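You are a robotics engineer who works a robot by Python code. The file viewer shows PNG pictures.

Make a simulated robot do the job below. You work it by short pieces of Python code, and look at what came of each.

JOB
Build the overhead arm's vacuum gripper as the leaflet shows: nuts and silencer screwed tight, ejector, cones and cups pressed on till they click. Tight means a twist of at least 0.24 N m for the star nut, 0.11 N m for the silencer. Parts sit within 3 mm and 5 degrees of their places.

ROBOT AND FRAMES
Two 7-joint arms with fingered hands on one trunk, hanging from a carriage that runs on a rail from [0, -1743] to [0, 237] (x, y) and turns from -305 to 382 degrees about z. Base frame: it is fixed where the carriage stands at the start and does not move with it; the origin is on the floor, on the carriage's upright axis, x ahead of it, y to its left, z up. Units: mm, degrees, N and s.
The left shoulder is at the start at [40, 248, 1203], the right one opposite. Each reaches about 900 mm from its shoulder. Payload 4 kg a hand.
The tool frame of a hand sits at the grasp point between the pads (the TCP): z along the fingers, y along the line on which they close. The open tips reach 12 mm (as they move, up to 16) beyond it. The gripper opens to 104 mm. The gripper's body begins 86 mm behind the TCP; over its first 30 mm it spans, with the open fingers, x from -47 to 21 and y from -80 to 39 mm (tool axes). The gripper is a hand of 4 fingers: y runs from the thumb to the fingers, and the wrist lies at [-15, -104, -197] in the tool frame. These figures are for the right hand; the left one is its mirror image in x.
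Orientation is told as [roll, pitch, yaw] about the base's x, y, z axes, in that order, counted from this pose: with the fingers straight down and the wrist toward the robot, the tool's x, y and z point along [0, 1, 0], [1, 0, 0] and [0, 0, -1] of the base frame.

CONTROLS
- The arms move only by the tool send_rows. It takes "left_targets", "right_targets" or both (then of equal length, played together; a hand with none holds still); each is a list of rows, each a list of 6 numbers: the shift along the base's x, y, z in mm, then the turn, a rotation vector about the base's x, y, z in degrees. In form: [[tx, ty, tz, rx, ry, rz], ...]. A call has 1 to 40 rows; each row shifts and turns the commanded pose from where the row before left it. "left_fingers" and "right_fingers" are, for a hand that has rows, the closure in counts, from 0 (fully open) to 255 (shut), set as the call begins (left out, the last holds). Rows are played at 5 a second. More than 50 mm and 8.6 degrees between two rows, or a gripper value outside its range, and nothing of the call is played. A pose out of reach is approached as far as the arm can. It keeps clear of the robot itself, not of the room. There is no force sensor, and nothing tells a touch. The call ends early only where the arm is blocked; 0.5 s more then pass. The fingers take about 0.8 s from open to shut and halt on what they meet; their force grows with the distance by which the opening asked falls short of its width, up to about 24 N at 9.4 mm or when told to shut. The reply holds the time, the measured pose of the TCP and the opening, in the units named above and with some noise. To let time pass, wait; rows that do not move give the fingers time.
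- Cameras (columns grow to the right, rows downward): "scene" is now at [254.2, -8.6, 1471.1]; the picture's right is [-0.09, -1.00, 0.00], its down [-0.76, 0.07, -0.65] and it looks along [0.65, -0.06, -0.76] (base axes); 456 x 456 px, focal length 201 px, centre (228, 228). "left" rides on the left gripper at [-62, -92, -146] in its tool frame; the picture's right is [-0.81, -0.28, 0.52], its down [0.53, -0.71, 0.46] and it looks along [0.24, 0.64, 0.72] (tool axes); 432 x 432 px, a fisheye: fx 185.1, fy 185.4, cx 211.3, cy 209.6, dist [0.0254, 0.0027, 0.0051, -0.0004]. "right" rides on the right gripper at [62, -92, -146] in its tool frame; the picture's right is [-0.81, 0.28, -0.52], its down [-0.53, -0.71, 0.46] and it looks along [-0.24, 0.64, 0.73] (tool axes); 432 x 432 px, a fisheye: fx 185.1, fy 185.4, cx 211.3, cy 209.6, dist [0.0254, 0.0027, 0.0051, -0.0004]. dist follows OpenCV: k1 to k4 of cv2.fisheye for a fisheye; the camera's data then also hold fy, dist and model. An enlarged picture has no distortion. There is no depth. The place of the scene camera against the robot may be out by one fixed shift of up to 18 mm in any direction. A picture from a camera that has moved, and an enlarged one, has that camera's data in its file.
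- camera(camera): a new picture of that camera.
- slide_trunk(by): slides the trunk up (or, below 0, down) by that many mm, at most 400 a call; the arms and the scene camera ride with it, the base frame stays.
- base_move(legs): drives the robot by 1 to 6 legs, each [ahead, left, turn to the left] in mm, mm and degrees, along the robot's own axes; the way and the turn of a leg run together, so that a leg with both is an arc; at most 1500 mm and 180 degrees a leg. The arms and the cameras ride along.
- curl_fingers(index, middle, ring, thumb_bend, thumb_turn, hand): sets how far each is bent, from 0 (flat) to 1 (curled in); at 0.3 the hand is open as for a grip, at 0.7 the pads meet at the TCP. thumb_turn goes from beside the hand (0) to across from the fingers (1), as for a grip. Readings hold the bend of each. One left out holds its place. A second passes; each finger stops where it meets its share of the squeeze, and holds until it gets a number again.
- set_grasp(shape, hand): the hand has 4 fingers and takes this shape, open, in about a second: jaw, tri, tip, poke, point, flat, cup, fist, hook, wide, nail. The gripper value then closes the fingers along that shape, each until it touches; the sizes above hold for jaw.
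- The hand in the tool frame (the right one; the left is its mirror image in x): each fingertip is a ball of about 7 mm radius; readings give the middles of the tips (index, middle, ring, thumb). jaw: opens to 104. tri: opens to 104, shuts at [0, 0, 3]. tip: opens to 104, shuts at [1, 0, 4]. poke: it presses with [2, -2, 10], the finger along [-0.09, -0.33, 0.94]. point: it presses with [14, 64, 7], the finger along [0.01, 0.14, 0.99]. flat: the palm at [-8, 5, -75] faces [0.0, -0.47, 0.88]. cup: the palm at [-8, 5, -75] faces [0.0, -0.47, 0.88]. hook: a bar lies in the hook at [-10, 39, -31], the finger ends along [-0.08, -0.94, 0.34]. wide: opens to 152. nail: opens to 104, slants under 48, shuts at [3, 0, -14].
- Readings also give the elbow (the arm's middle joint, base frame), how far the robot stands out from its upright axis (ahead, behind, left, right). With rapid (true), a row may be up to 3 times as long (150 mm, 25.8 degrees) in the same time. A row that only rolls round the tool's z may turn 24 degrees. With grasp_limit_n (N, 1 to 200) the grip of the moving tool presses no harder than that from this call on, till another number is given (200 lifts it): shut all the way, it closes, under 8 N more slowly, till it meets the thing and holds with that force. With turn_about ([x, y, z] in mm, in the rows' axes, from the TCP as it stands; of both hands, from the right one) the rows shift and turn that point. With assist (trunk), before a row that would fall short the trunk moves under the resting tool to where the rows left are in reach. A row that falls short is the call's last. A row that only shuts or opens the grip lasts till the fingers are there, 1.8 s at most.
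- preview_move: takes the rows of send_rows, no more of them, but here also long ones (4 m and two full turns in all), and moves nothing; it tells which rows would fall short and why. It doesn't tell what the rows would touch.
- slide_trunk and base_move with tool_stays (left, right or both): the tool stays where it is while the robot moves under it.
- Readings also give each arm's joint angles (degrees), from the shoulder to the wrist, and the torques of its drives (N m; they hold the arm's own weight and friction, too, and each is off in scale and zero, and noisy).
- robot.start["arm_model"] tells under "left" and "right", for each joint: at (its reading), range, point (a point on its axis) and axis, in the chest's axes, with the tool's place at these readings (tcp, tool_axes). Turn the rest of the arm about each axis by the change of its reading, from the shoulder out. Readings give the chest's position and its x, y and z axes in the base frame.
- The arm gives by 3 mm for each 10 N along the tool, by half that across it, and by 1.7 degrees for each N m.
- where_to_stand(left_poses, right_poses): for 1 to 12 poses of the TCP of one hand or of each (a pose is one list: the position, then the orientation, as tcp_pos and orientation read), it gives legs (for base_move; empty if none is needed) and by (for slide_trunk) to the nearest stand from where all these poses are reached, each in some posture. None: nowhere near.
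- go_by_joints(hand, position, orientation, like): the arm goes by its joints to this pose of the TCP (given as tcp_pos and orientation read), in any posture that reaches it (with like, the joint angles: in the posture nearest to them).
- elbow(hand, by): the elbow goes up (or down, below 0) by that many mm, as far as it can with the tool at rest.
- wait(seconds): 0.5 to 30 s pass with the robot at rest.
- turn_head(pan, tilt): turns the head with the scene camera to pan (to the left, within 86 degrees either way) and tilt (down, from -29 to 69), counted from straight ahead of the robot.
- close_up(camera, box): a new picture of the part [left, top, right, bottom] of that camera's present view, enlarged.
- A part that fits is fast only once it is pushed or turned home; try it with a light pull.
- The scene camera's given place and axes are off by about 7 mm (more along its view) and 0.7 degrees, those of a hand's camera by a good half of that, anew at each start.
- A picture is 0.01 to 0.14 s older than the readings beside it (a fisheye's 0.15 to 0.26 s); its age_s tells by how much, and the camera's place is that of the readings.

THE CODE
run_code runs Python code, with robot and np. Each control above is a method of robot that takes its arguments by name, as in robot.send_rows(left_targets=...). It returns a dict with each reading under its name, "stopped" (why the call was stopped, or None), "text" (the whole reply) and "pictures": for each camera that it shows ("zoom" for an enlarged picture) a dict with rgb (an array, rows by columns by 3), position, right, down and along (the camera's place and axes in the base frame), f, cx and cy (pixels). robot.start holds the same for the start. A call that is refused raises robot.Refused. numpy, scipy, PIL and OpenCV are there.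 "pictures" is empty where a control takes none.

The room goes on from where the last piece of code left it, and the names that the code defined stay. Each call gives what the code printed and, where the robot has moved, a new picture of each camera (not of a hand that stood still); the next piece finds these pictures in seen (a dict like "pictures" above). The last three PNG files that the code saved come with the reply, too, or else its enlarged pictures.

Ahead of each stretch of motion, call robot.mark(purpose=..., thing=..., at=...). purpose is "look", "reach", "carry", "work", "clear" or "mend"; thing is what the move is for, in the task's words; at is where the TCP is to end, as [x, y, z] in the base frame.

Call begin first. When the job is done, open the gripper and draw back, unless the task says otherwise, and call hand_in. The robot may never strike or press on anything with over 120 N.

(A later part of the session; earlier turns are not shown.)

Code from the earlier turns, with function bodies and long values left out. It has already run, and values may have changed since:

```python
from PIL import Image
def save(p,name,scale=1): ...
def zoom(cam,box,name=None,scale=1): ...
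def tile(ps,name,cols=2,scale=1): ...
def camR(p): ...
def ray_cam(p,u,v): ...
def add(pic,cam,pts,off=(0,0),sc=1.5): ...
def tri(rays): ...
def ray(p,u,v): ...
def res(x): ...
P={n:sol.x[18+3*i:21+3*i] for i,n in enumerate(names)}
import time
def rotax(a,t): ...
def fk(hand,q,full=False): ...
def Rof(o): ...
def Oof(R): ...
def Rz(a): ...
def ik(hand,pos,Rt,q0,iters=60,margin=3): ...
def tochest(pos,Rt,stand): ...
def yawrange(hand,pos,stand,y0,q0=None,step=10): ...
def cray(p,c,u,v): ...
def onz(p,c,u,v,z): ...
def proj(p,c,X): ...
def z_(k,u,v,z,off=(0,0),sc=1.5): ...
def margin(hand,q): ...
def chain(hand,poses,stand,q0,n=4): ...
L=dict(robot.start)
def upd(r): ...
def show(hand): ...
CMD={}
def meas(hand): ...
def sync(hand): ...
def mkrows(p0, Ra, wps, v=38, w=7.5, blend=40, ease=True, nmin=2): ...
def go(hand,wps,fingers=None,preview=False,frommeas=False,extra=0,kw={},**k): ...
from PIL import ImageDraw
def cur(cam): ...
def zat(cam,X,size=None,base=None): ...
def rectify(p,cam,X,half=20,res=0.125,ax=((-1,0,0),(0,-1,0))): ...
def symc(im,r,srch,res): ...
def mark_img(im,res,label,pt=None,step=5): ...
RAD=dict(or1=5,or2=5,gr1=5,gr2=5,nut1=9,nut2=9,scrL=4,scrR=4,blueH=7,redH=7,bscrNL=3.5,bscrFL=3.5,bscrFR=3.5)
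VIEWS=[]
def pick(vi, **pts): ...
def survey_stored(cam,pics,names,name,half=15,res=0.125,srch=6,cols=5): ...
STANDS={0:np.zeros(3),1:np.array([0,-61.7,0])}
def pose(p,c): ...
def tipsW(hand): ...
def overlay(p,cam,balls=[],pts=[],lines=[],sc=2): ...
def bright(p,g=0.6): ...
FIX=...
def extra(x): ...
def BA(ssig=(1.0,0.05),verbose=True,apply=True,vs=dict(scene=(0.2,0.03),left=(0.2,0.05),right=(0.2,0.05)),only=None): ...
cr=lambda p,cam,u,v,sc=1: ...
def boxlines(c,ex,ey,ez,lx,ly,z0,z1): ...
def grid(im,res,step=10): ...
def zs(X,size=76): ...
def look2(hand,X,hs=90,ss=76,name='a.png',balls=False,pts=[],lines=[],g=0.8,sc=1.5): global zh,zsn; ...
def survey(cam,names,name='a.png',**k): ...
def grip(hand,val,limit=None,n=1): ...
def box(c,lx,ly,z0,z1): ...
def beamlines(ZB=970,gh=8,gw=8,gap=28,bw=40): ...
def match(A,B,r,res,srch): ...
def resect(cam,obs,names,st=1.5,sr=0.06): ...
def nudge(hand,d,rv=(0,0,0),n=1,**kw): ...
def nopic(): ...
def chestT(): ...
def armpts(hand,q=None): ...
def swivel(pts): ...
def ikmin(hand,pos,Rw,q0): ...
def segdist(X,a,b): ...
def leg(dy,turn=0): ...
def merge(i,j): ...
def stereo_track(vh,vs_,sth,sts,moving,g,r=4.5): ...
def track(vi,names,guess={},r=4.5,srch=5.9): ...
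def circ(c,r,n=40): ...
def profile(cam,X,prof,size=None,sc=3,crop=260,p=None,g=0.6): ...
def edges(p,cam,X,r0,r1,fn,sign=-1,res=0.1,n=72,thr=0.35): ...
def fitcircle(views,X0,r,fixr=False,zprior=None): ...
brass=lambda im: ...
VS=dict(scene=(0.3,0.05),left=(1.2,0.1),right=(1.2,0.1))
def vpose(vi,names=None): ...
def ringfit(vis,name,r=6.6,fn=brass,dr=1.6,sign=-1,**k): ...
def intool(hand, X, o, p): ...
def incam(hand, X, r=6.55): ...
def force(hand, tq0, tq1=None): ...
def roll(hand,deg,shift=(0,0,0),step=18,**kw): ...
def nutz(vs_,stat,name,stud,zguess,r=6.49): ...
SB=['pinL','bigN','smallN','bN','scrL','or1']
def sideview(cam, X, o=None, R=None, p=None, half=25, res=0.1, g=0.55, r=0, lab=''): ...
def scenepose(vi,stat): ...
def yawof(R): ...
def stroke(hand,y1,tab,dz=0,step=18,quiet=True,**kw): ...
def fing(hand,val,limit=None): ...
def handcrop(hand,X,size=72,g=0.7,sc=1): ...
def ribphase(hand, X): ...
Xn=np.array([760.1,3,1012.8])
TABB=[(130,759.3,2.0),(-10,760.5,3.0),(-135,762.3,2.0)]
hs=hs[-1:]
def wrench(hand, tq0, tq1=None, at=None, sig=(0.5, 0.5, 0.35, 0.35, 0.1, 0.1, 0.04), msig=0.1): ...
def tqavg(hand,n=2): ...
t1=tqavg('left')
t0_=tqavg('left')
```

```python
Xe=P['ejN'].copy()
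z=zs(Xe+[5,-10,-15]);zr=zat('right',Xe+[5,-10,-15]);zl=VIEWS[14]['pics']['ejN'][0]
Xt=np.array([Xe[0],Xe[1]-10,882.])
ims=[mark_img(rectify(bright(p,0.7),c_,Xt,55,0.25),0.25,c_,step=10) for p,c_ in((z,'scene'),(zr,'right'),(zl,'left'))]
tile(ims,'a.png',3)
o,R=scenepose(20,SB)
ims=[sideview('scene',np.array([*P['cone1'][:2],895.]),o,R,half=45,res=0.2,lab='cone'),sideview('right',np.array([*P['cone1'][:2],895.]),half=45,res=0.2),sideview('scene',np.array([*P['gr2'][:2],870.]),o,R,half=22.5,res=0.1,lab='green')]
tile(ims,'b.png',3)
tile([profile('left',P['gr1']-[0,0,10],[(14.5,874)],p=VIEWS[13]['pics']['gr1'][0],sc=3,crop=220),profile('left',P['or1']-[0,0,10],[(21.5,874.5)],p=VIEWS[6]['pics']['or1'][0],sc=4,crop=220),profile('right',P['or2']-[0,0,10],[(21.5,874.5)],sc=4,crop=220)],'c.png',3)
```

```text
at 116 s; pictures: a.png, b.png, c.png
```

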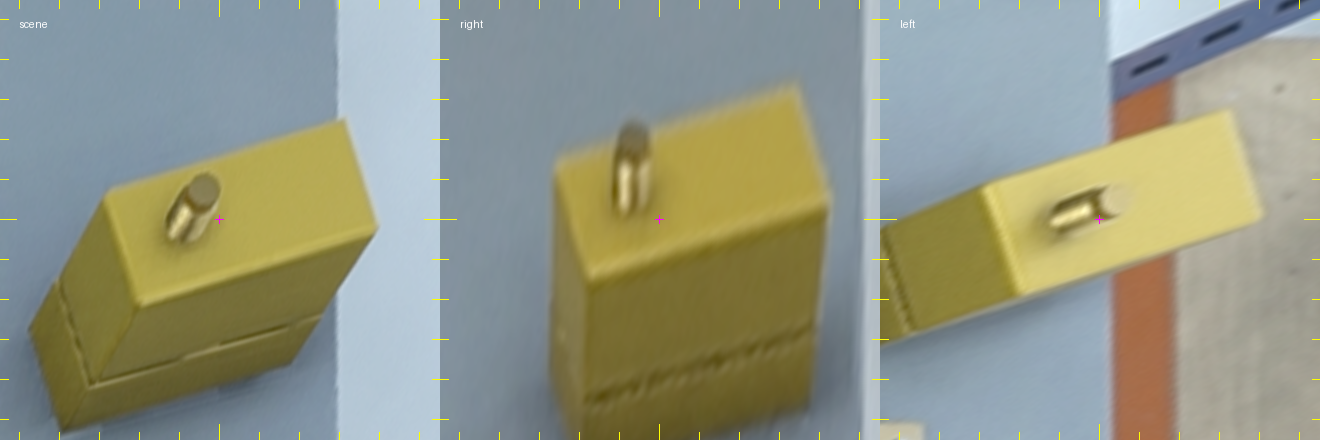

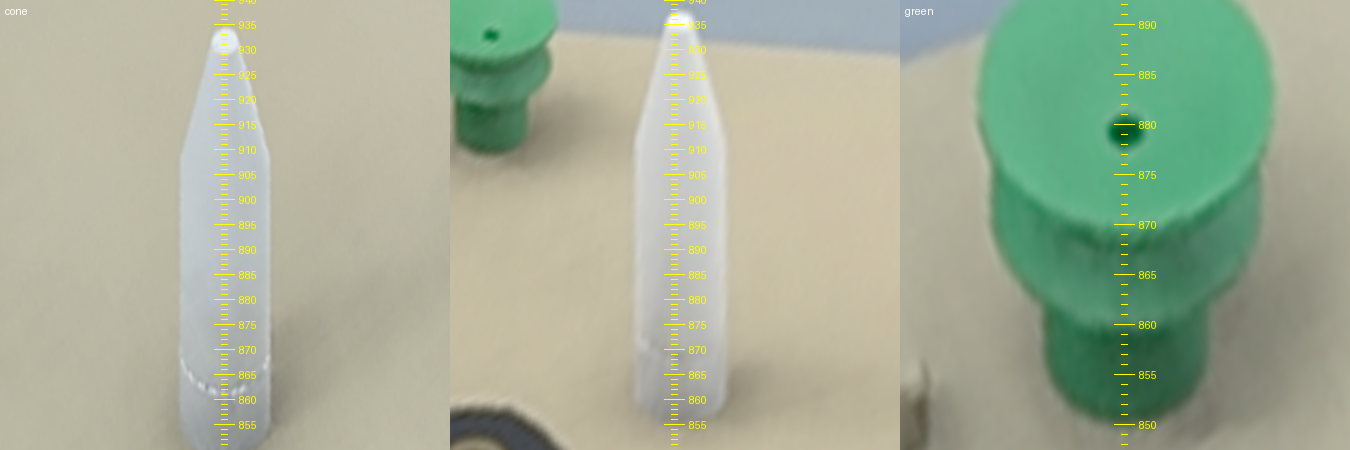

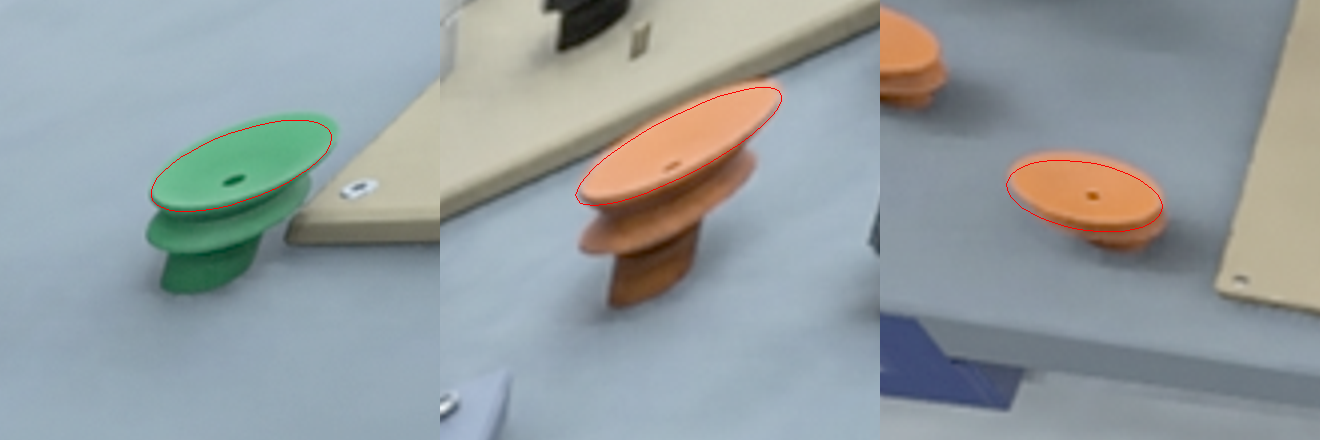

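```python
b=cur('left')
for uv in [(262,75),(336,72),(205,78),(150,120),(215,60)]: print(uv,onz(b,'left',*uv,0))
b=VIEWS[19]['base']
for uv in [(207,152),(205,122),(325,70),(370,68)]: print(uv,onz(b,'left',*uv,0))
qR=L['right_joint angles']
for hd,yb in ((50,-180),(60,-210),(70,-260)):
  for zc in (1203,1270):
    st=(yb,hd,zc);sh=Rz(hd)@np.array([40,-248,0])+[0,yb,zc]
    q0=[98.6,91,97.6,101.6,61,-66,-53]
    qs=[[98,91,-97,101,61,-66,53],[98,91,97,101,-61,-66,-53],qR]
    res=[]
    for X in ([760,-307,1010],[760,-168,1040]):
        rr=[yawrange('right',X,st,0,q) for q in qs[:1]];res.append([r and r[0] for r in rr])
    print(st,sh,res)
print(yawrange('right',[760,-307,1010],(-210,60,1203),0,qs[0]))
for st in [(-430,60,1203),(-430,60,1130),(-480,70,1203),(-400,50,1130)]:
    o=chain('right',[[760,-307,1100,0,0,0],[922,-646,1000,0,0,-73.6],[922,-646,872,0,0,-73.6]],st,qs[0]);print(st,[(a,np.round(q).tolist()) for a,q in o[1:]])
nopic()
```

```text
(262, 75) [-2040.4  -871.6     0. ]
(336, 72) [-1719.2   218.2     0. ]
(205, 78) [-2882.9 -2407.1     0. ]
(150, 120) [-1796.4 -3582.3     0. ]
(215, 60) [-4161.4 -2652.3     0. ]
(207, 152) [ 342.3 1632.7    0. ]
(205, 122) [ 402.3 2318.1    0. ]
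(325, 70) [2201.  2142.7    0. ]
(370, 68) [2679.6 1797.3    0. ]
(-180, 50, 1203) [ 215.7 -308.8 1203. ] [[[-70, 160]], [[-110, 160]]]
(-180, 50, 1270) [ 215.7 -308.8 1270. ] [[[-130, 190]], [[-130, 190]]]
(-210, 60, 1203) [ 234.8 -299.4 1203. ] [[[-150, 150]], [[-70, 170]]]
(-210, 60, 1270) [ 234.8 -299.4 1270. ] [[[-150, 190]], [[-120, 200]]]
(-260, 70, 1203) [ 246.7 -307.2 1203. ] [[[-150, 200]], [[-50, 150]]]
(-260, 70, 1270) [ 246.7 -307.2 1270. ] [[[-150, 200]], [[-70, 190]]]
([-150, 150], array([ 93.8, 123.1, -91.4, 113.8,  59.1, -69.8,  55.5]))
(-430, 60, 1203) [(True, [80.0, 87.0, -81.0, 47.0, 53.0, -92.0, 93.0]), (True, [59.0, 81.0, -81.0, 39.0, 66.0, -76.0, 100.0])]
(-430, 60, 1130) [(True, [91.0, 86.0, -77.0, 45.0, 42.0, -100.0, 86.0]), (True, [70.0, 86.0, -80.0, 46.0, 59.0, -85.0, 97.0])]
(-480, 70, 1203) [(True, [72.0, 100.0, -80.0, 53.0, 60.0, -91.0, 98.0]), (True, [52.0, 93.0, -87.0, 46.0, 78.0, -73.0, 106.0])]
(-400, 50, 1130) [(True, [98.0, 68.0, -86.0, 33.0, 45.0, -95.0, 83.0]), (True, [77.0, 69.0, -80.0, 33.0, 52.0, -84.0, 91.0])]
at 116 s; pictures: z.png
```

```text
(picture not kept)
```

```python
b=cur('right');save(b,'a.png',2)
b0=robot.start['pictures']['right']
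print(onz(b0,'right',272,386,0),onz(b0,'right',251,398,0),onz(b,'right',213,157,0),onz(b,'right',238,293,0))
hd_now=np.degrees(np.arctan2(L['chest axes'][0][1],L['chest axes'][0][0]));print(hd_now)
cb=np.array([-1.5,-163.9,0]);turn=60-hd_now
tgt=cb+Rz(-turn)@(np.array([690,-500,1130.])-cb);print(tgt,turn)
def both(wl,wr,preview=False,lf=None,rf=None,kl={},kr={}):
    rl,el=mkrows(*CMD['left'],wl,**kl);rr,er=mkrows(*CMD['right'],wr,**kr)
    n=max(len(rl),len(rr));rl+=[[0.]*6]*(n-len(rl));rr+=[[0.]*6]*(n-len(rr))
    if preview:
        print(n,robot.preview_move(left_targets=rl,right_targets=rr)['text']);return
    kw={}
    if lf is not None:kw['left_fingers']=lf
    if rf is not None:kw['right_fingers']=rf
    r=upd(robot.send_rows(left_targets=rl,right_targets=rr,**kw));CMD['left']=el;CMD['right']=er
    for h in('left','right'): print(h,'err',meas(h)[0]-CMD[h][0]);show(h)
    print([l for l in r['text'].split('\n') if not any(l.startswith(x) for x in ('t:','left_','right_','trunk t','robot x','stands','chest','head'))])
sync('right');p0=CMD['left'][0]
wl=[(p0+[0,0,60],CMD['left'][1]),([690,-20,1130],[0,0,-90]),([590,-60,1160],[0,0,-50])]
wr=[(tgt,[0,0,30-turn])]
both(wl,wr,preview=True)
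```

```text
[   67.9 -1958.      0. ] [  -58.3 -1712.2     0. ] [ 1538.4 -1936.8     0. ] [  -61.8 -1692.6     0. ]
-36.79197387527436
[-417.  -810.8 1130. ] 96.79197387527435
17 every row is in reach
left fingertips at the last pose, as now bent (base frame): [[602.0, -91.0, 1154.0], [616.0, -80.0, 1154.0], [604.0, -40.0, 1213.0], [568.0, -35.0, 1156.0]]
right fingertips at the last pose, as now bent (base frame): [[-388.0, -862.0, 1127.0], [-404.0, -869.0, 1126.0], [-419.0, -876.0, 1130.0], [-440.0, -757.0, 1128.0]]
at 116 s; pictures: scene, a.png
```

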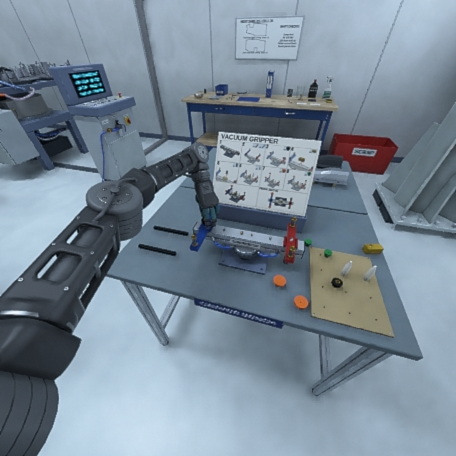

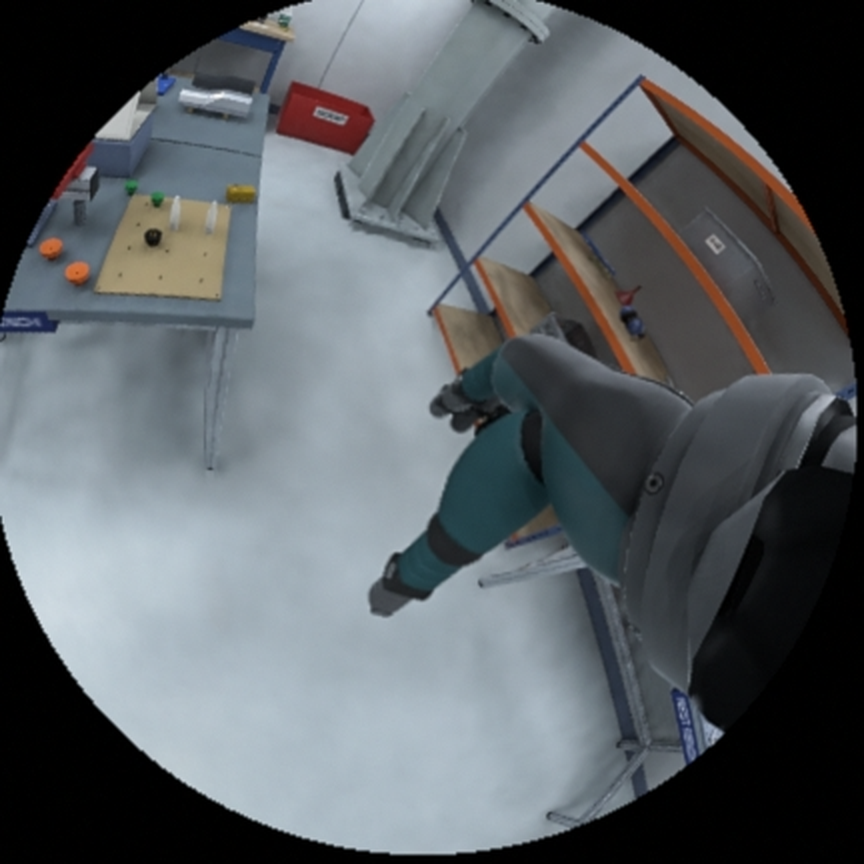

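```python
upd(robot.set_grasp(shape='tri',hand='right'))
robot.mark(purpose='reach',thing='second star nut',at=[708.8,-485,878])
sync('right')
both(wl,wr,rf=130,kl=dict(blend=30))
r=upd(robot.base_move(legs=[[0,0,turn]]));print(r['text'])
r=upd(robot.turn_head(pan=-80,tilt=38))
STAND=4;STANDS[4]=np.array(L['chest position'])*[1,1,0];sync('left');sync('right')
```

```text
left err [ 0.6 -0.9 -0.8]
t 121.0 left [590.6, -60.9, 1159.2] [-0.1, 0.3, -50.3] w 49.5 q [131.7, 100.3, -101.5, 121.1, 93.7, -82.7, 9.4]
   tips [[-8.9, 32.3, 4.1], [9.0, 31.9, 2.7], [25.2, -7.3, -55.1], [0.3, -32.8, 2.7]] tq [6.99, -10.1, 6.72, -1.13, -0.08, 0.7, 0.01]
right err [ 1.2 -0.3  0.6]
t 121.0 right [-415.8, -811.1, 1130.6] [0.3, 0.0, -66.8] w 50.0 q [108.1, 142.8, -68.2, 95.0, 91.1, -88.9, -20.4]
   tips [[9.9, 32.9, 3.1], [-8.0, 32.4, 4.2], [-24.7, -7.6, -55.1], [0.1, -32.9, 3.5]] tq [-7.72, -5.49, 8.51, 1.77, 0.15, 0.71, 0.2]
["left joints allow a turn about the tool's z of: [110.0, -110.0]", "right joints allow a turn about the tool's z of: [220.0, -130.0]"]
t: 125.5
left_tcp_pos: [-170.0, 410.9, 1159.5]
left_orientation: [-0.2, 0.2, 46.3]
left_grip_width: 49.5
left_shape: tri
left_bend: [0.5, 0.51, 0.95, 0.51, 1.0]
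left_fingertips: [[-8.9, 32.3, 4.1], [9.0, 31.9, 2.7], [25.2, -7.3, -55.1], [0.3, -32.8, 2.7]]
left_joint angles: [131.7, 100.2, -101.5, 120.9, 93.8, -82.7, 9.4]
left_joint torques: [6.83, -10.23, 6.56, -0.94, -0.11, 0.63, 0.03]
left_elbow: [-484.1, 145.0, 1181.4]
right_tcp_pos: [689.5, -503.5, 1129.8]
right_orientation: [0.3, -0.1, 29.8]
right_grip_width: 50.0
right_shape: tri
right_bend: [0.5, 0.51, 0.95, 0.51, 1.0]
right_fingertips: [[9.9, 32.9, 3.1], [-8.0, 32.4, 4.2], [-24.7, -7.6, -55.1], [0.1, -32.9, 3.5]]
right_joint angles: [108.1, 142.8, -68.2, 95.2, 91.0, -88.8, -20.2]
right_joint torques: [-6.7, -5.35, 8.71, 1.25, 0.35, 0.71, 0.07]
right_elbow: [305.4, -564.1, 1140.4]
trunk travel left (down, up): [-327.0, 436.0]
robot x, y, heading: [-1.4, -164.3, 59.7]
stands out: [480.0, 275.0, 638.0, 822.0]
chest position: [0.2, -163.6, 1204.9]
chest axes: [[0.5033, 0.8641, 0.0], [-0.8641, 0.5033, 0.0], [0.0, 0.0, 1.0]]
head pan, tilt: [52.1, 41.9]
at 128 s; pictures: scene, right, left
```

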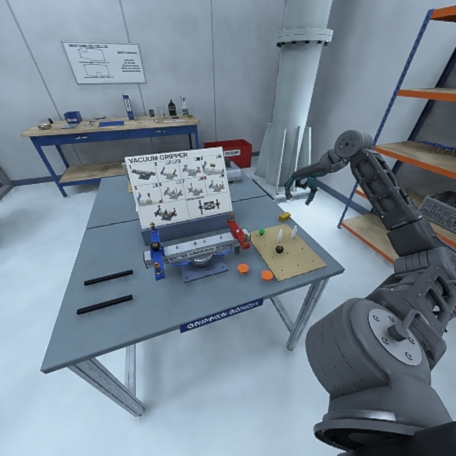

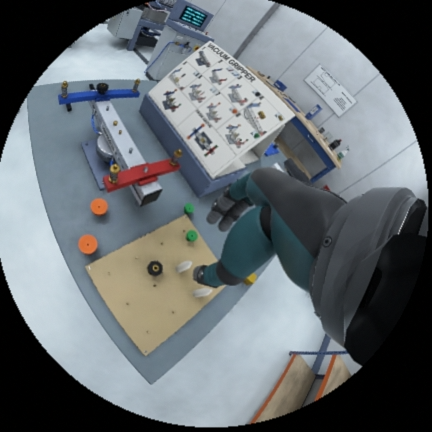

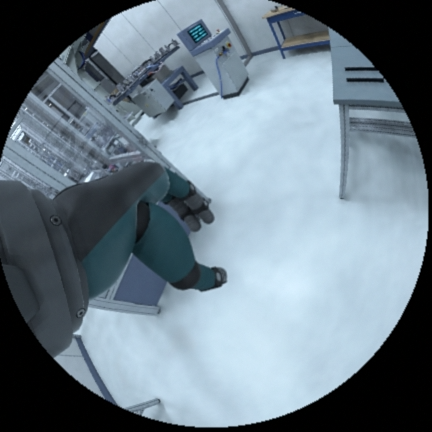

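```python
P['bN2']=np.array([652.3,2.1,1030.7]);P['bF2']=np.array([869,3.5,1030.7]);P['rN']=np.array([686,-307,1030.6]);P['rF']=np.array([834,-307,1030.6]);P['nB']=np.array([760.1,3,1009.8]);RAD['nB']=9
NM=['nut2','or1','or2','gr1','gr2','nB','scrL','scrR','studR','pinL','pinR','bigN','smallN','bN2','bF2','rN','rF','cone1','cone2','ejN']
survey('right',NM,'a.png',srch=6,cols=5,half=12);
survey('scene',NM,'b.png',srch=6,cols=5,half=12);
T=tipsW('right');d=zat('right',T[0]*.5+T[1]*.5,72)
Image.fromarray(overlay(bright(d),'right',[(t,7) for t in T],sc=1.5)).save('c.png')
```

```text
view 21 right ['nut2', 'or1', 'or2', 'gr1', 'gr2', 'nB', 'scrL', 'scrR', 'studR', 'pinL', 'pinR', 'bigN', 'smallN', 'bN2', 'bF2', 'rN', 'rF', 'cone1', 'cone2', 'ejN']
view 22 scene ['nut2', 'or1', 'or2', 'gr1', 'gr2', 'nB', 'scrL', 'scrR', 'studR', 'pinL', 'pinR', 'bigN', 'smallN', 'bN2', 'bF2', 'rN', 'rF', 'cone1', 'cone2', 'ejN']
at 128 s; pictures: a.png, b.png, c.png
```

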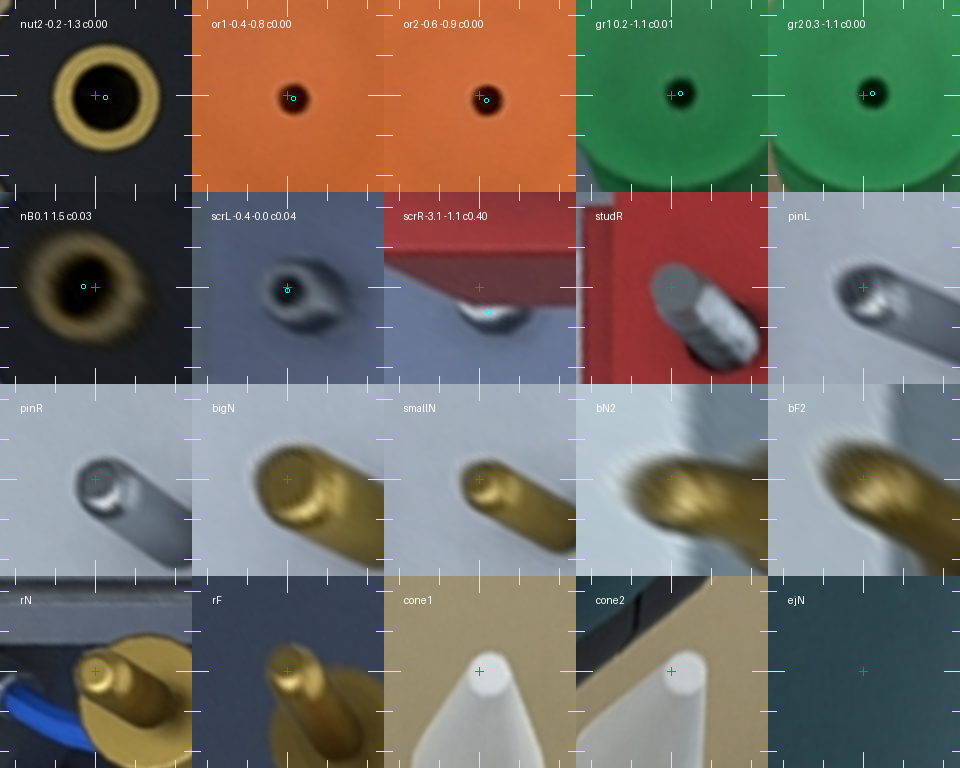

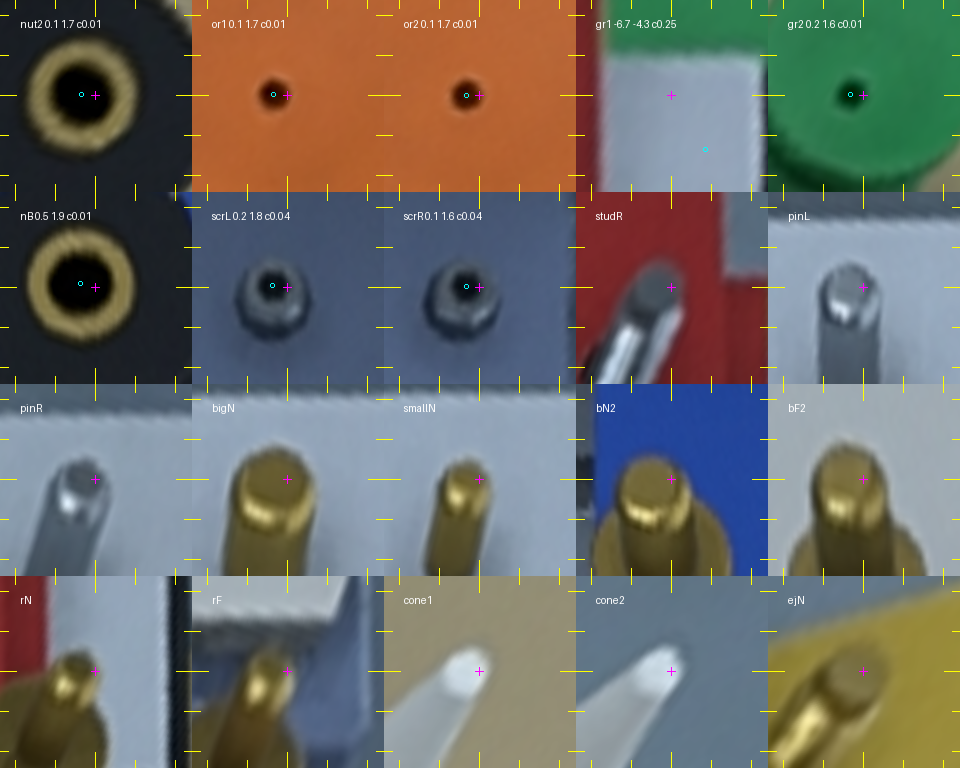

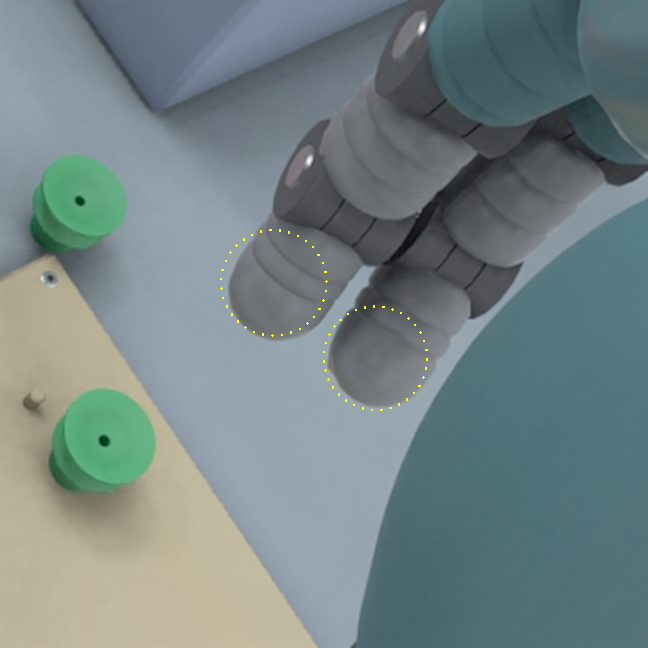

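```python
pick(21,scrR=None,studR=(674,288),pinL=(858,287),pinR=(97,480),bigN=(285,480),smallN=(480,479),bN2=(655,483),bF2=(851,470),rN=(93,666),rF=(286,664),cone1=(489,674),cone2=(684,672))
pick(22,gr1=None,studR=(658,286),pinL=(849,285),pinR=(82,479),bigN=(275,478),smallN=(467,477),bN2=(651,482),bF2=(847,469),rN=(77,666),rF=(272,664),cone1=(465,672),cone2=(658,671),ejN=(858,672))
FIX+=[('right',d,282/1.5,287/1.5,T[0],1.2),('right',d,381/1.5,356/1.5,T[1],1.2)]
FIX=[(a,b,c_,d_,e,max(f,1.2)) for a,b,c_,d_,e,f in FIX]
t0=time.time();BA(vs=VS);print(time.time()-t0)
for n in NM+['studB']: print(n,P[n])
pg=np.array([*P['nut2'][:2],P['nut2'][2]-3.5])
robot.mark(purpose='reach',thing='second star nut',at=pg.tolist())
wps=[(pg+[0,0,110],[0,0,58]),(pg+[0,0,24],[0,0,60])]
go('right',wps,preview=True)
go('right',wps)
survey('right',['nut2','or1','or2','gr1','gr2','bscrNL','bscrFL','cone1'],'a.png',srch=6,cols=4,half=12);
print(L['right_elbow'])
```

```text
cost 104.5 n 975
scene [-3.82, -0.84, 10.66, -0.08, -0.29, -0.16] sd [0.93, 2.5, 2.56, 0.06, 0.07, 0.07]
left [2.0, -0.42, 2.68, -0.27, 0.05, -0.39] sd [0.56, 0.56, 0.9, 0.06, 0.07, 0.07]
right [-0.62, -1.28, -10.8, 0.09, -0.35, -0.09] sd [0.66, 0.62, 1.42, 0.09, 0.08, 0.09]
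shift [ 1.1 -0.7 -2.3] stands [[0.0, 0.0, 0.0], [-0.27, -0.7, 0.02], [0.11, -0.47, -0.04], [0.04, 0.15, -0.01], [0.26, -0.2, 0.0]]
 v 3 scene [0.04, 0.13, -0.1, -0.01, -0.05, 0.01] rms 0.26 [('ejN', 1.0)]
 v 21 right [0.17, 0.73, -0.62, -0.0, 0.01, 0.01] rms 0.08 []
 v 22 scene [0.01, -0.06, -0.01, -0.01, 0.03, -0.01] rms 0.11 []
12.77101445198059
nut2 [ 708.2 -485.4  882.3]
or1 [ 664.5 -294.6  872. ]
or2 [ 602.7 -366.8  872. ]
gr1 [ 888.7 -394.8  872.2]
gr2 [ 839.7 -466.1  880.1]
nB [ 759.5    2.2 1010.6]
scrL [704.6 -77.6 865.3]
scrR [ 704.5 -227.6  865.2]
studR [ 759.4 -307.6  996.1]
pinL [759.7 -67.8 982.2]
pinR [ 759.7 -237.6  982.2]
bigN [ 759.6 -134.6  980.3]
smallN [ 759.6 -170.7  980.1]
bN2 [ 651.7    2.2 1031.1]
bF2 [ 868.8    2.8 1031.3]
rN [ 686.3 -306.8 1031. ]
rF [ 833.6 -307.1 1031.2]
cone1 [ 764.5 -517.6  932.7]
cone2 [ 764.4 -592.5  932.7]
ejN [ 919.5 -632.9  889.2]
studB [759.5   2.1 996.1]
9 rows: every row is in reach
right fingertips at the last pose, as now bent (base frame): [[717.0, -452.0, 900.0], [731.0, -461.0, 900.0], [726.0, -504.0, 959.0], [691.0, -514.0, 901.0]]
rows 9 err [-0.5 -0.7 -0.7] [0.22, -0.01, -0.2]
["right joints allow a turn about the tool's z of: [40.0, -120.0]"]
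t 130.2 right [707.7, -486.1, 902.1] [0.1, -0.2, 59.8] w 50.0 q [123.4, 143.9, -98.0, 80.9, 94.8, -80.4, -63.5]
   tips [[9.9, 32.9, 3.1], [-8.0, 32.4, 4.2], [-24.7, -7.6, -55.1], [0.1, -32.9, 3.5]] tq [-5.66, -10.3, 8.81, 3.19, 0.53, 0.31, 0.15]
view 23 right ['nut2', 'or1', 'or2', 'gr1', 'gr2', 'bscrNL', 'bscrFL', 'cone1']
[320.6, -537.0, 1067.0]
at 130 s; pictures: scene, right, a.png
```

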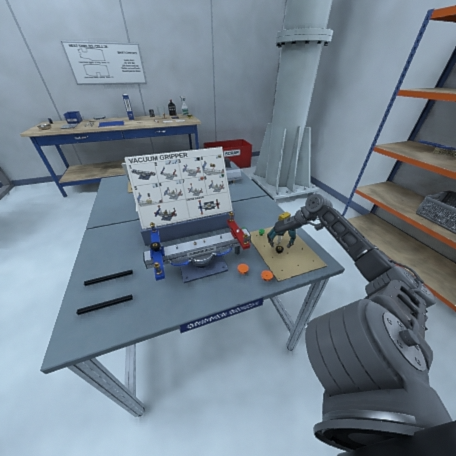

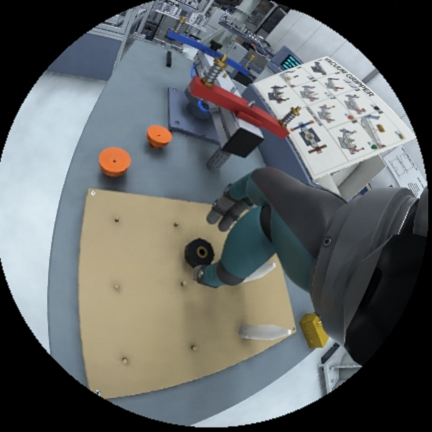

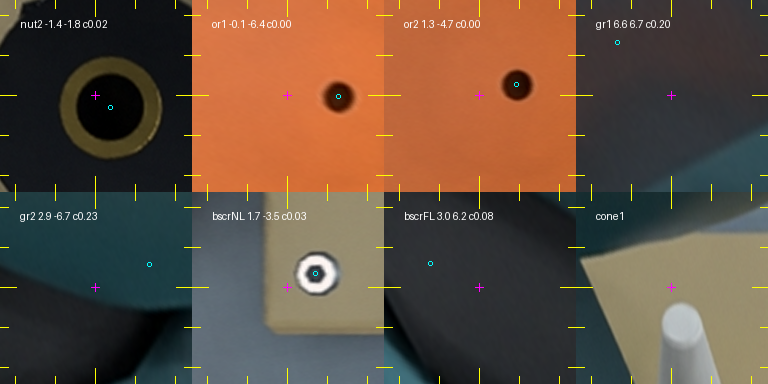

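```python
pick(23,gr1=None,gr2=None,bscrFL=None,cone1=(681,325))
BA(vs=VS)
o,Rc,e=vpose(23);print(np.round(e,2).tolist(),intool('right',P['nut2'],o,VIEWS[23]['base']),'stated cam in tool',meas('right')[1].T@(VIEWS[23]['base']['position']-meas('right')[0]))
look2('right',P['nut2']+[0,0,10],hs=90,ss=50,name='a.png',balls=True)
```

```text
cost 109.5 n 996
scene [-3.98, -0.66, 10.76, -0.08, -0.27, -0.15] sd [0.9, 2.48, 2.51, 0.06, 0.07, 0.07]
left [2.04, -0.32, 2.79, -0.27, 0.06, -0.37] sd [0.56, 0.56, 0.89, 0.06, 0.07, 0.07]
right [-0.55, -1.49, -11.59, 0.07, -0.35, -0.08] sd [0.64, 0.6, 1.36, 0.08, 0.08, 0.08]
shift [ 1.  -0.8 -2. ] stands [[0.0, 0.0, 0.0], [-0.25, -0.72, 0.02], [0.13, -0.54, -0.04], [0.01, 0.04, -0.01], [-0.01, -0.13, 0.0]]
 v 3 scene [0.04, 0.14, -0.11, -0.01, -0.05, 0.01] rms 0.27 [('ejN', 1.0)]
 v 22 scene [0.02, -0.06, -0.01, -0.01, 0.03, -0.01] rms 0.10 []
 v 23 right [-1.0, 0.44, 3.71, 0.02, 0.01, 0.02] rms 0.03 []
[-1.01, 0.34, 3.71, 0.01, 0.01, 0.02] [-1.3 -1.7 24.7] stated cam in tool [  62.   -89.7 -146.8]
at 130 s; pictures: a.png
```

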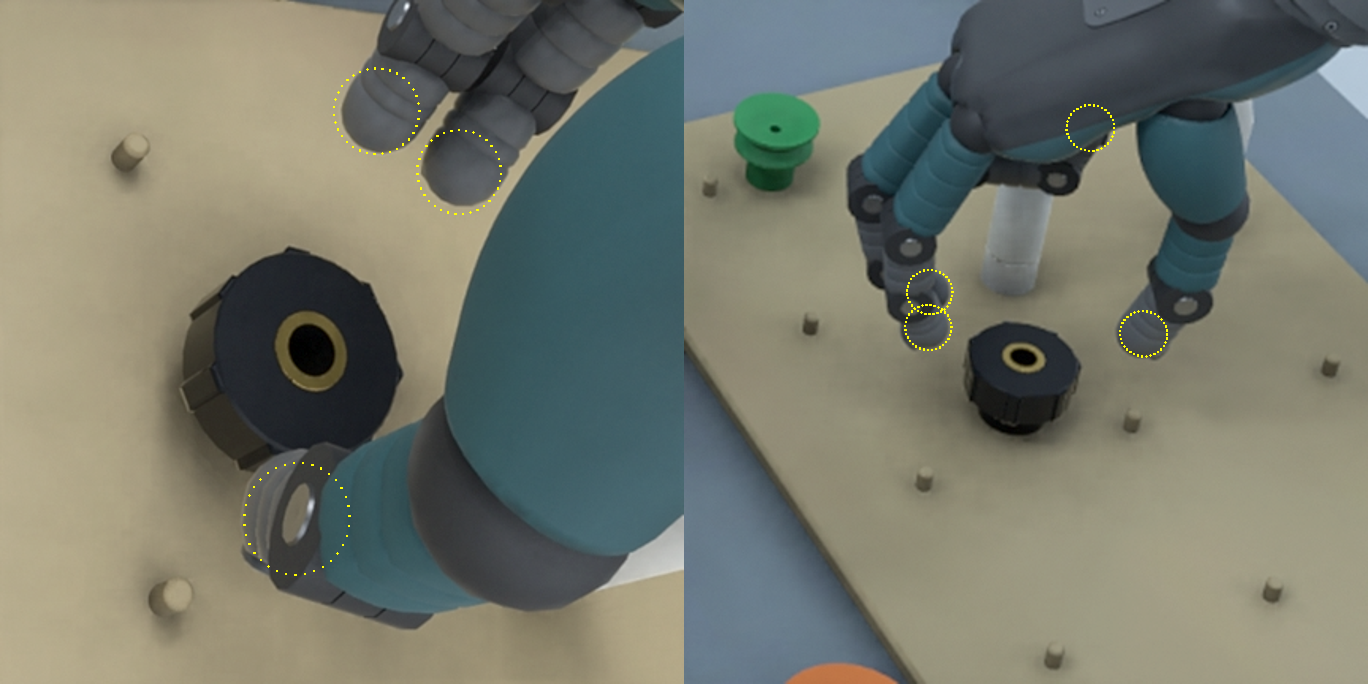

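```python
Rt=CMD['right'][1]
go('right',[(CMD['right'][0]+Rt@[-0.5,-0.6,26.5],Rt)],v=14)
fing('right',255)
print(incam('right',P['nut2'],6.49))
look2('right',P['nut2'],hs=80,ss=45,name='a.png',balls=True)
```

```text
rows 4 err [-0.1  1.8  0.2] [0.22, -0.01, -0.2]
["right joints allow a turn about the tool's z of: [40.0, -110.0]"]
t 131.2 right [708.3, -484.4, 876.5] [0.1, -0.2, 59.8] w 50.2 q [124.9, 144.4, -101.0, 79.3, 94.2, -78.3, -65.6]
   tips [[9.9, 32.9, 3.1], [-8.0, 32.4, 4.2], [-24.7, -7.6, -55.1], [0.1, -32.9, 3.5]] tq [-5.37, -10.11, 7.73, 2.8, 0.35, 0.34, 0.11]
fingers 255 err [-0.9  1.3 -0.9] w 27.8 tq [-5.42, -10.57, 8.84, 3.05, 0.56, 0.3, 0.07] tips [[9.9, 18.7, 3.6], [-8.8, 20.4, 3.9], [0.8, -22.6, 2.7]]
circle [706.21, -488.41, 883.91] tilt(x,y) deg [0.0, -0.8] r 6.49 med res 0.49 [72]
(array([-0.4, -4. , -7.4]), array([-0., -0., -1.]))
at 133 s; pictures: scene, right, a.png
```

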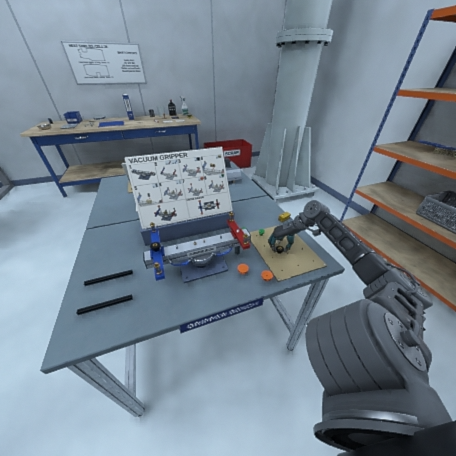

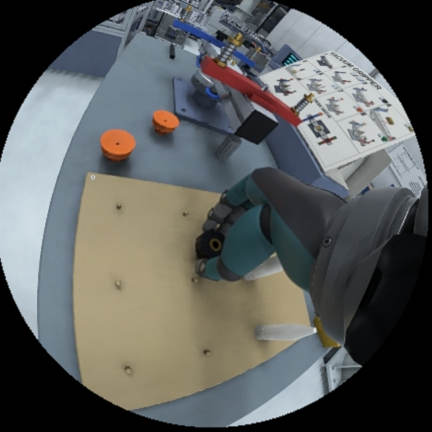

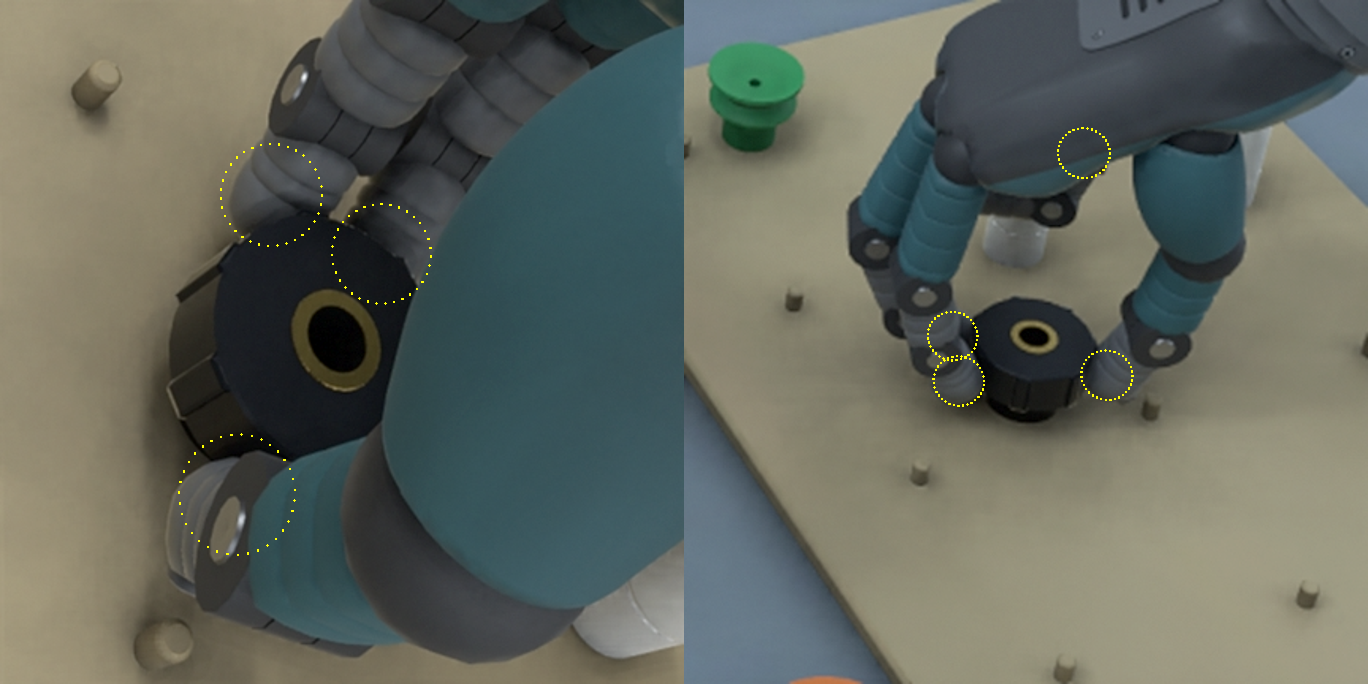

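```python
VIEWS[23]['obs']={}
BA(vs=VS,verbose=False)
robot.mark(purpose='carry',thing='second star nut',at=[759.4,-307.6,1012])
p0,Ra=CMD['right']
wps=[(p0+[0,0,70],Ra),([715,-440,1055],[0,0,85]),([757,-318,1060],[0,0,128]),([759.4,-307.6,1019],[0,0,135])]
r=go('right',wps,preview=True,blend=[30,50,20])
if 'every row' in r['text']:
    go('right',wps,blend=[30,50,20],extra=1)
    pt,Rt=meas('right');P['nC']=pt+Rt@[-0.5,-0.6,-6.5];RAD['nC']=9
    NM=['nC','pinR','smallN','bigN','rN','rF','or1','or2','gr1','gr2']
    survey('right',NM,'a.png',srch=6,cols=5,half=12);survey('scene',['nC','pinR','smallN','bigN','rN','nB','or1','or2','scrL','scrR'],'b.png',srch=6,cols=5,half=12);
    look2('right',P['nC'],hs=100,ss=50,name='c.png')
```

```text
14 rows: every row is in reach
right fingertips at the last pose, as now bent (base frame): [[739.0, -300.0, 1016.0], [751.0, -287.0, 1016.0], [782.0, -294.0, 1076.0], [774.0, -323.0, 1017.0]]
rows 15 err [-0.3 -0.9  0.6] [0.14, 0.14, -0.1]
["right joints allow a turn about the tool's z of: [300.0, -10.0]"]
t 135.9 right [759.1, -308.5, 1019.6] [0.0, -0.2, 134.9] w 24.5 q [100.2, 100.9, -94.3, 58.2, 119.8, -109.7, -110.6]
   tips [[8.9, 18.0, 3.6], [-7.7, 20.8, 4.1], [-25.3, -3.6, -66.0], [0.6, -21.6, 3.2]] tq [4.87, -3.94, 8.54, -0.5, 0.59, -0.16, 0.12]
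view 24 right ['nC', 'pinR', 'smallN', 'bigN', 'rN', 'rF', 'or1', 'or2', 'gr1', 'gr2']
view 25 scene ['nC', 'pinR', 'smallN', 'bigN', 'rN', 'nB', 'or1', 'or2', 'scrL', 'scrR']
at 136 s; pictures: scene, right, a.png, b.png, c.png
```

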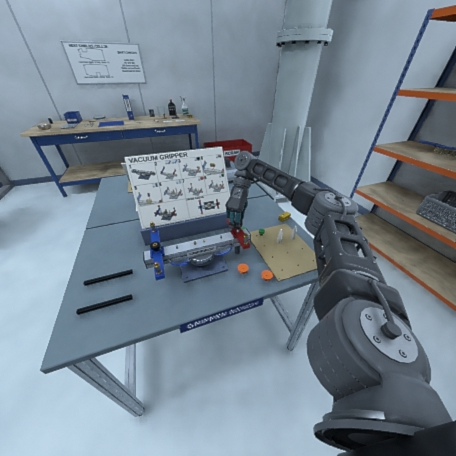

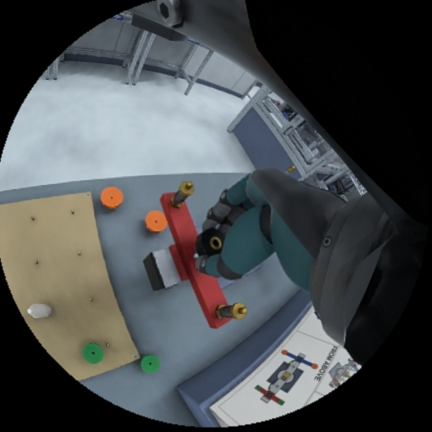

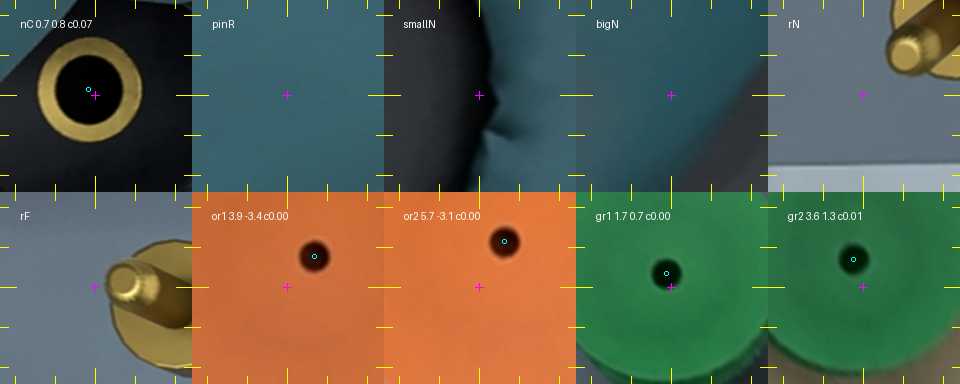

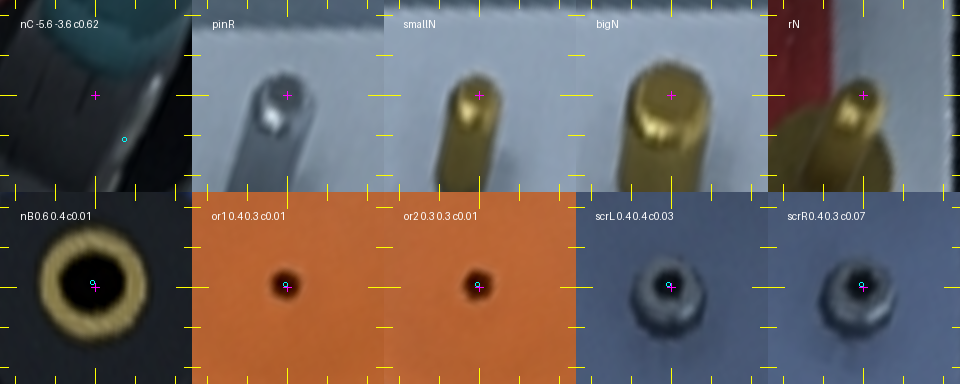

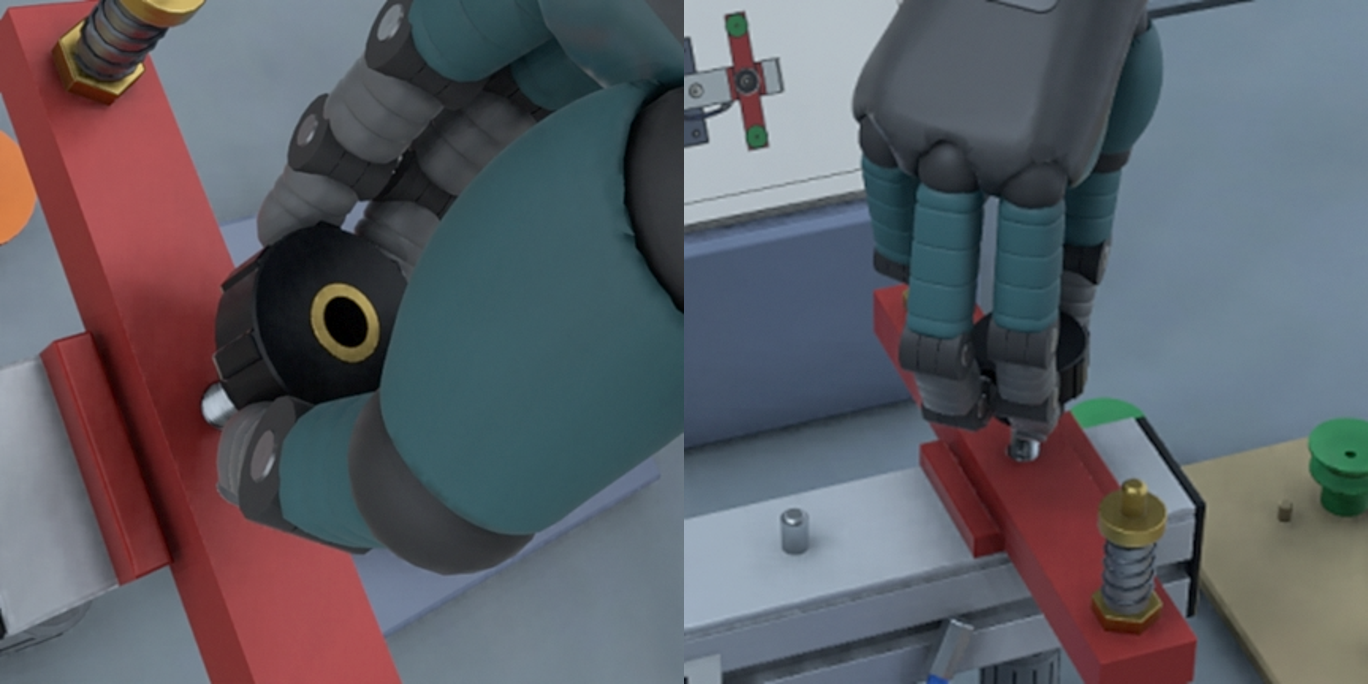

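```python
def settle(): upd(robot.wait(seconds=0.5))
v=VIEWS[23]
for n in ['nut2','or1','or2','bscrNL']:
    p,X=v['pics'][n];a,b,c=symc(rectify(p,'right',X,15),RAD[n],8,0.125);v['obs'][n]=(p,*proj(p,'right',X+[-a,-b,0]))
C,N,r_=ringfit([23],'nut2',zprior=(P['nut2'][2],0.01));RR=r_
v['obs']={};VIEWS[24]['obs']={};VIEWS[25]['obs']={}
settle();show('right')
survey('right',['nC','rN','rF','or1','or2','gr1','gr2','bscrFL','bscrNL','cone1'],'a.png',srch=6,cols=5,half=12);
```

```text
circle [707.85, -485.47, 882.46] tilt(x,y) deg [0.1, -1.0] r 6.52 med res 0.51 [72]
t 136.4 right [759.1, -308.6, 1020.1] [-0.1, -0.1, 134.9] w 24.5 q [100.3, 101.0, -94.2, 58.3, 119.7, -109.6, -110.4]
   tips [[8.9, 18.0, 3.6], [-7.7, 20.8, 4.1], [-25.3, -3.6, -66.0], [0.6, -21.6, 3.2]] tq [5.13, -4.04, 8.5, 0.02, 0.53, -0.28, 0.18]
view 26 right ['nC', 'rN', 'rF', 'or1', 'or2', 'gr1', 'gr2', 'bscrFL', 'bscrNL', 'cone1']
at 136 s; pictures: scene, a.png
```

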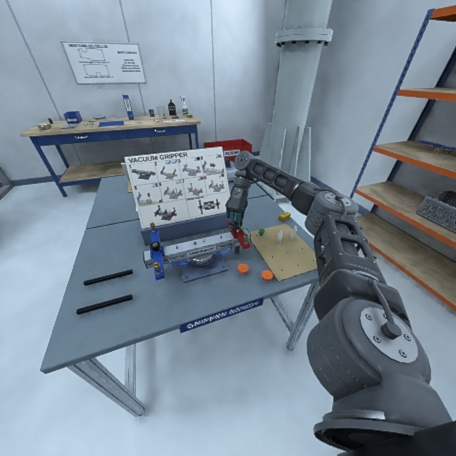

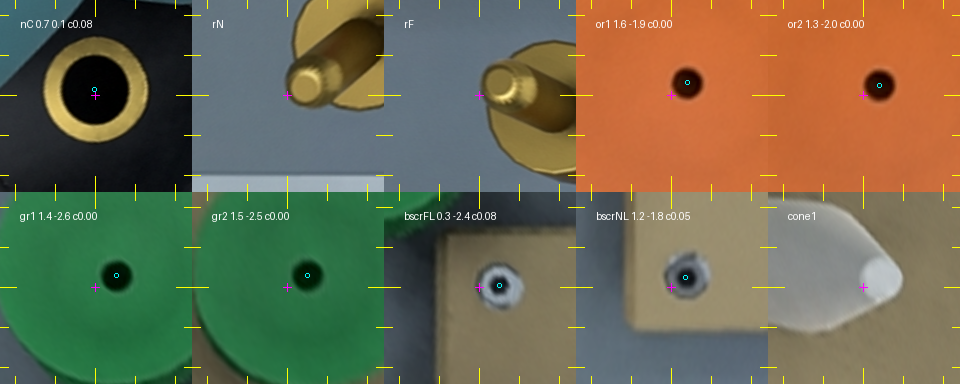

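```python
pick(26,rN=(306,85),rF=(500,82),cone1=(882,278))
STAT=['studB','studR','pinL','pinR','bigN','smallN','scrL','scrR','or1','or2','gr1','gr2','bN2','bF2','rN','rF','nB','cone1','cone2','bscrNL','bscrFL']
BA(vs=VS)
C,N,r_=ringfit([26],'nC',r=6.51,fixr=True)
o,Rc,e=vpose(26);print('tool',intool('right',C,o,VIEWS[26]['base']),'top',C-P['studR'],'bottom',C-N*24.7-P['studR'])
SR=['pinR','smallN','bigN','or1','or2','scrL','scrR','nB']
def overlay_at(p,o,R,lines,sc=3,g=0.6,X=None,crop=250):
    I=Image.fromarray(bright(p,g)['rgb']);I=I.resize((int(I.width*sc),int(I.height*sc)),Image.BICUBIC);d=ImageDraw.Draw(I)
    pr=lambda W:(lambda q:np.c_[p['f']*q[:,0]/q[:,2]+p['cx'],p['f']*q[:,1]/q[:,2]+p['cy']])((np.atleast_2d(W)-o)@R)*sc
    for Ls in lines:
        for q in pr(np.array(Ls,float)): d.ellipse([q[0]-.8,q[1]-.8,q[0]+.8,q[1]+.8],fill=(255,255,0))
    im=np.pad(np.array(I),((crop,crop),(crop,crop),(0,0)));u,v=pr(X)[0].astype(int);return im[v:v+2*crop,u:u+2*crop]
os,Rs=scenepose(22,SR)
ls=[circ(C,16),circ(C-[0,0,13],16),circ(C-[0,0,24.7],10),circ(P['studR']-[0,0,10.5],4,20)]
Image.fromarray(np.hstack([overlay_at(zs(C),os,Rs,ls,5,X=C-[0,0,15],crop=300),overlay_at(zat('right',C-[0,0,12]),o,Rc,ls,1.6,X=C-[0,0,12],crop=300)])).save('a.png')
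```

```text
cost 109.4 n 1026
scene [-3.67, -0.93, 10.95, -0.08, -0.29, -0.15] sd [0.88, 2.47, 2.46, 0.05, 0.07, 0.07]
left [2.0, -0.54, 2.62, -0.28, 0.06, -0.38] sd [0.54, 0.56, 0.83, 0.06, 0.06, 0.07]
right [-0.34, -1.4, -10.41, 0.08, -0.37, -0.09] sd [0.61, 0.56, 1.13, 0.07, 0.07, 0.08]
shift [ 0.9 -0.9 -2. ] stands [[-0.0, 0.0, 0.0], [-0.21, -0.59, 0.01], [0.06, -0.46, -0.04], [0.02, 0.04, -0.01], [-0.16, 0.03, 0.02]]
 v 3 scene [0.02, 0.21, -0.08, -0.01, -0.05, 0.02] rms 0.27 [('ejN', 1.0)]
 v 26 right [-0.93, 1.74, 0.04, -0.04, 0.01, 0.08] rms 0.07 []
circle [759.31, -306.44, 1025.72] tilt(x,y) deg [40.9, -245.0] r 6.51 med res 0.48 [72]
tool [-0.7 -0.7 -4.3] top [-0.1  1.3 29.6] bottom [-4.1 25.1 24.1]
at 136 s; pictures: a.png
```

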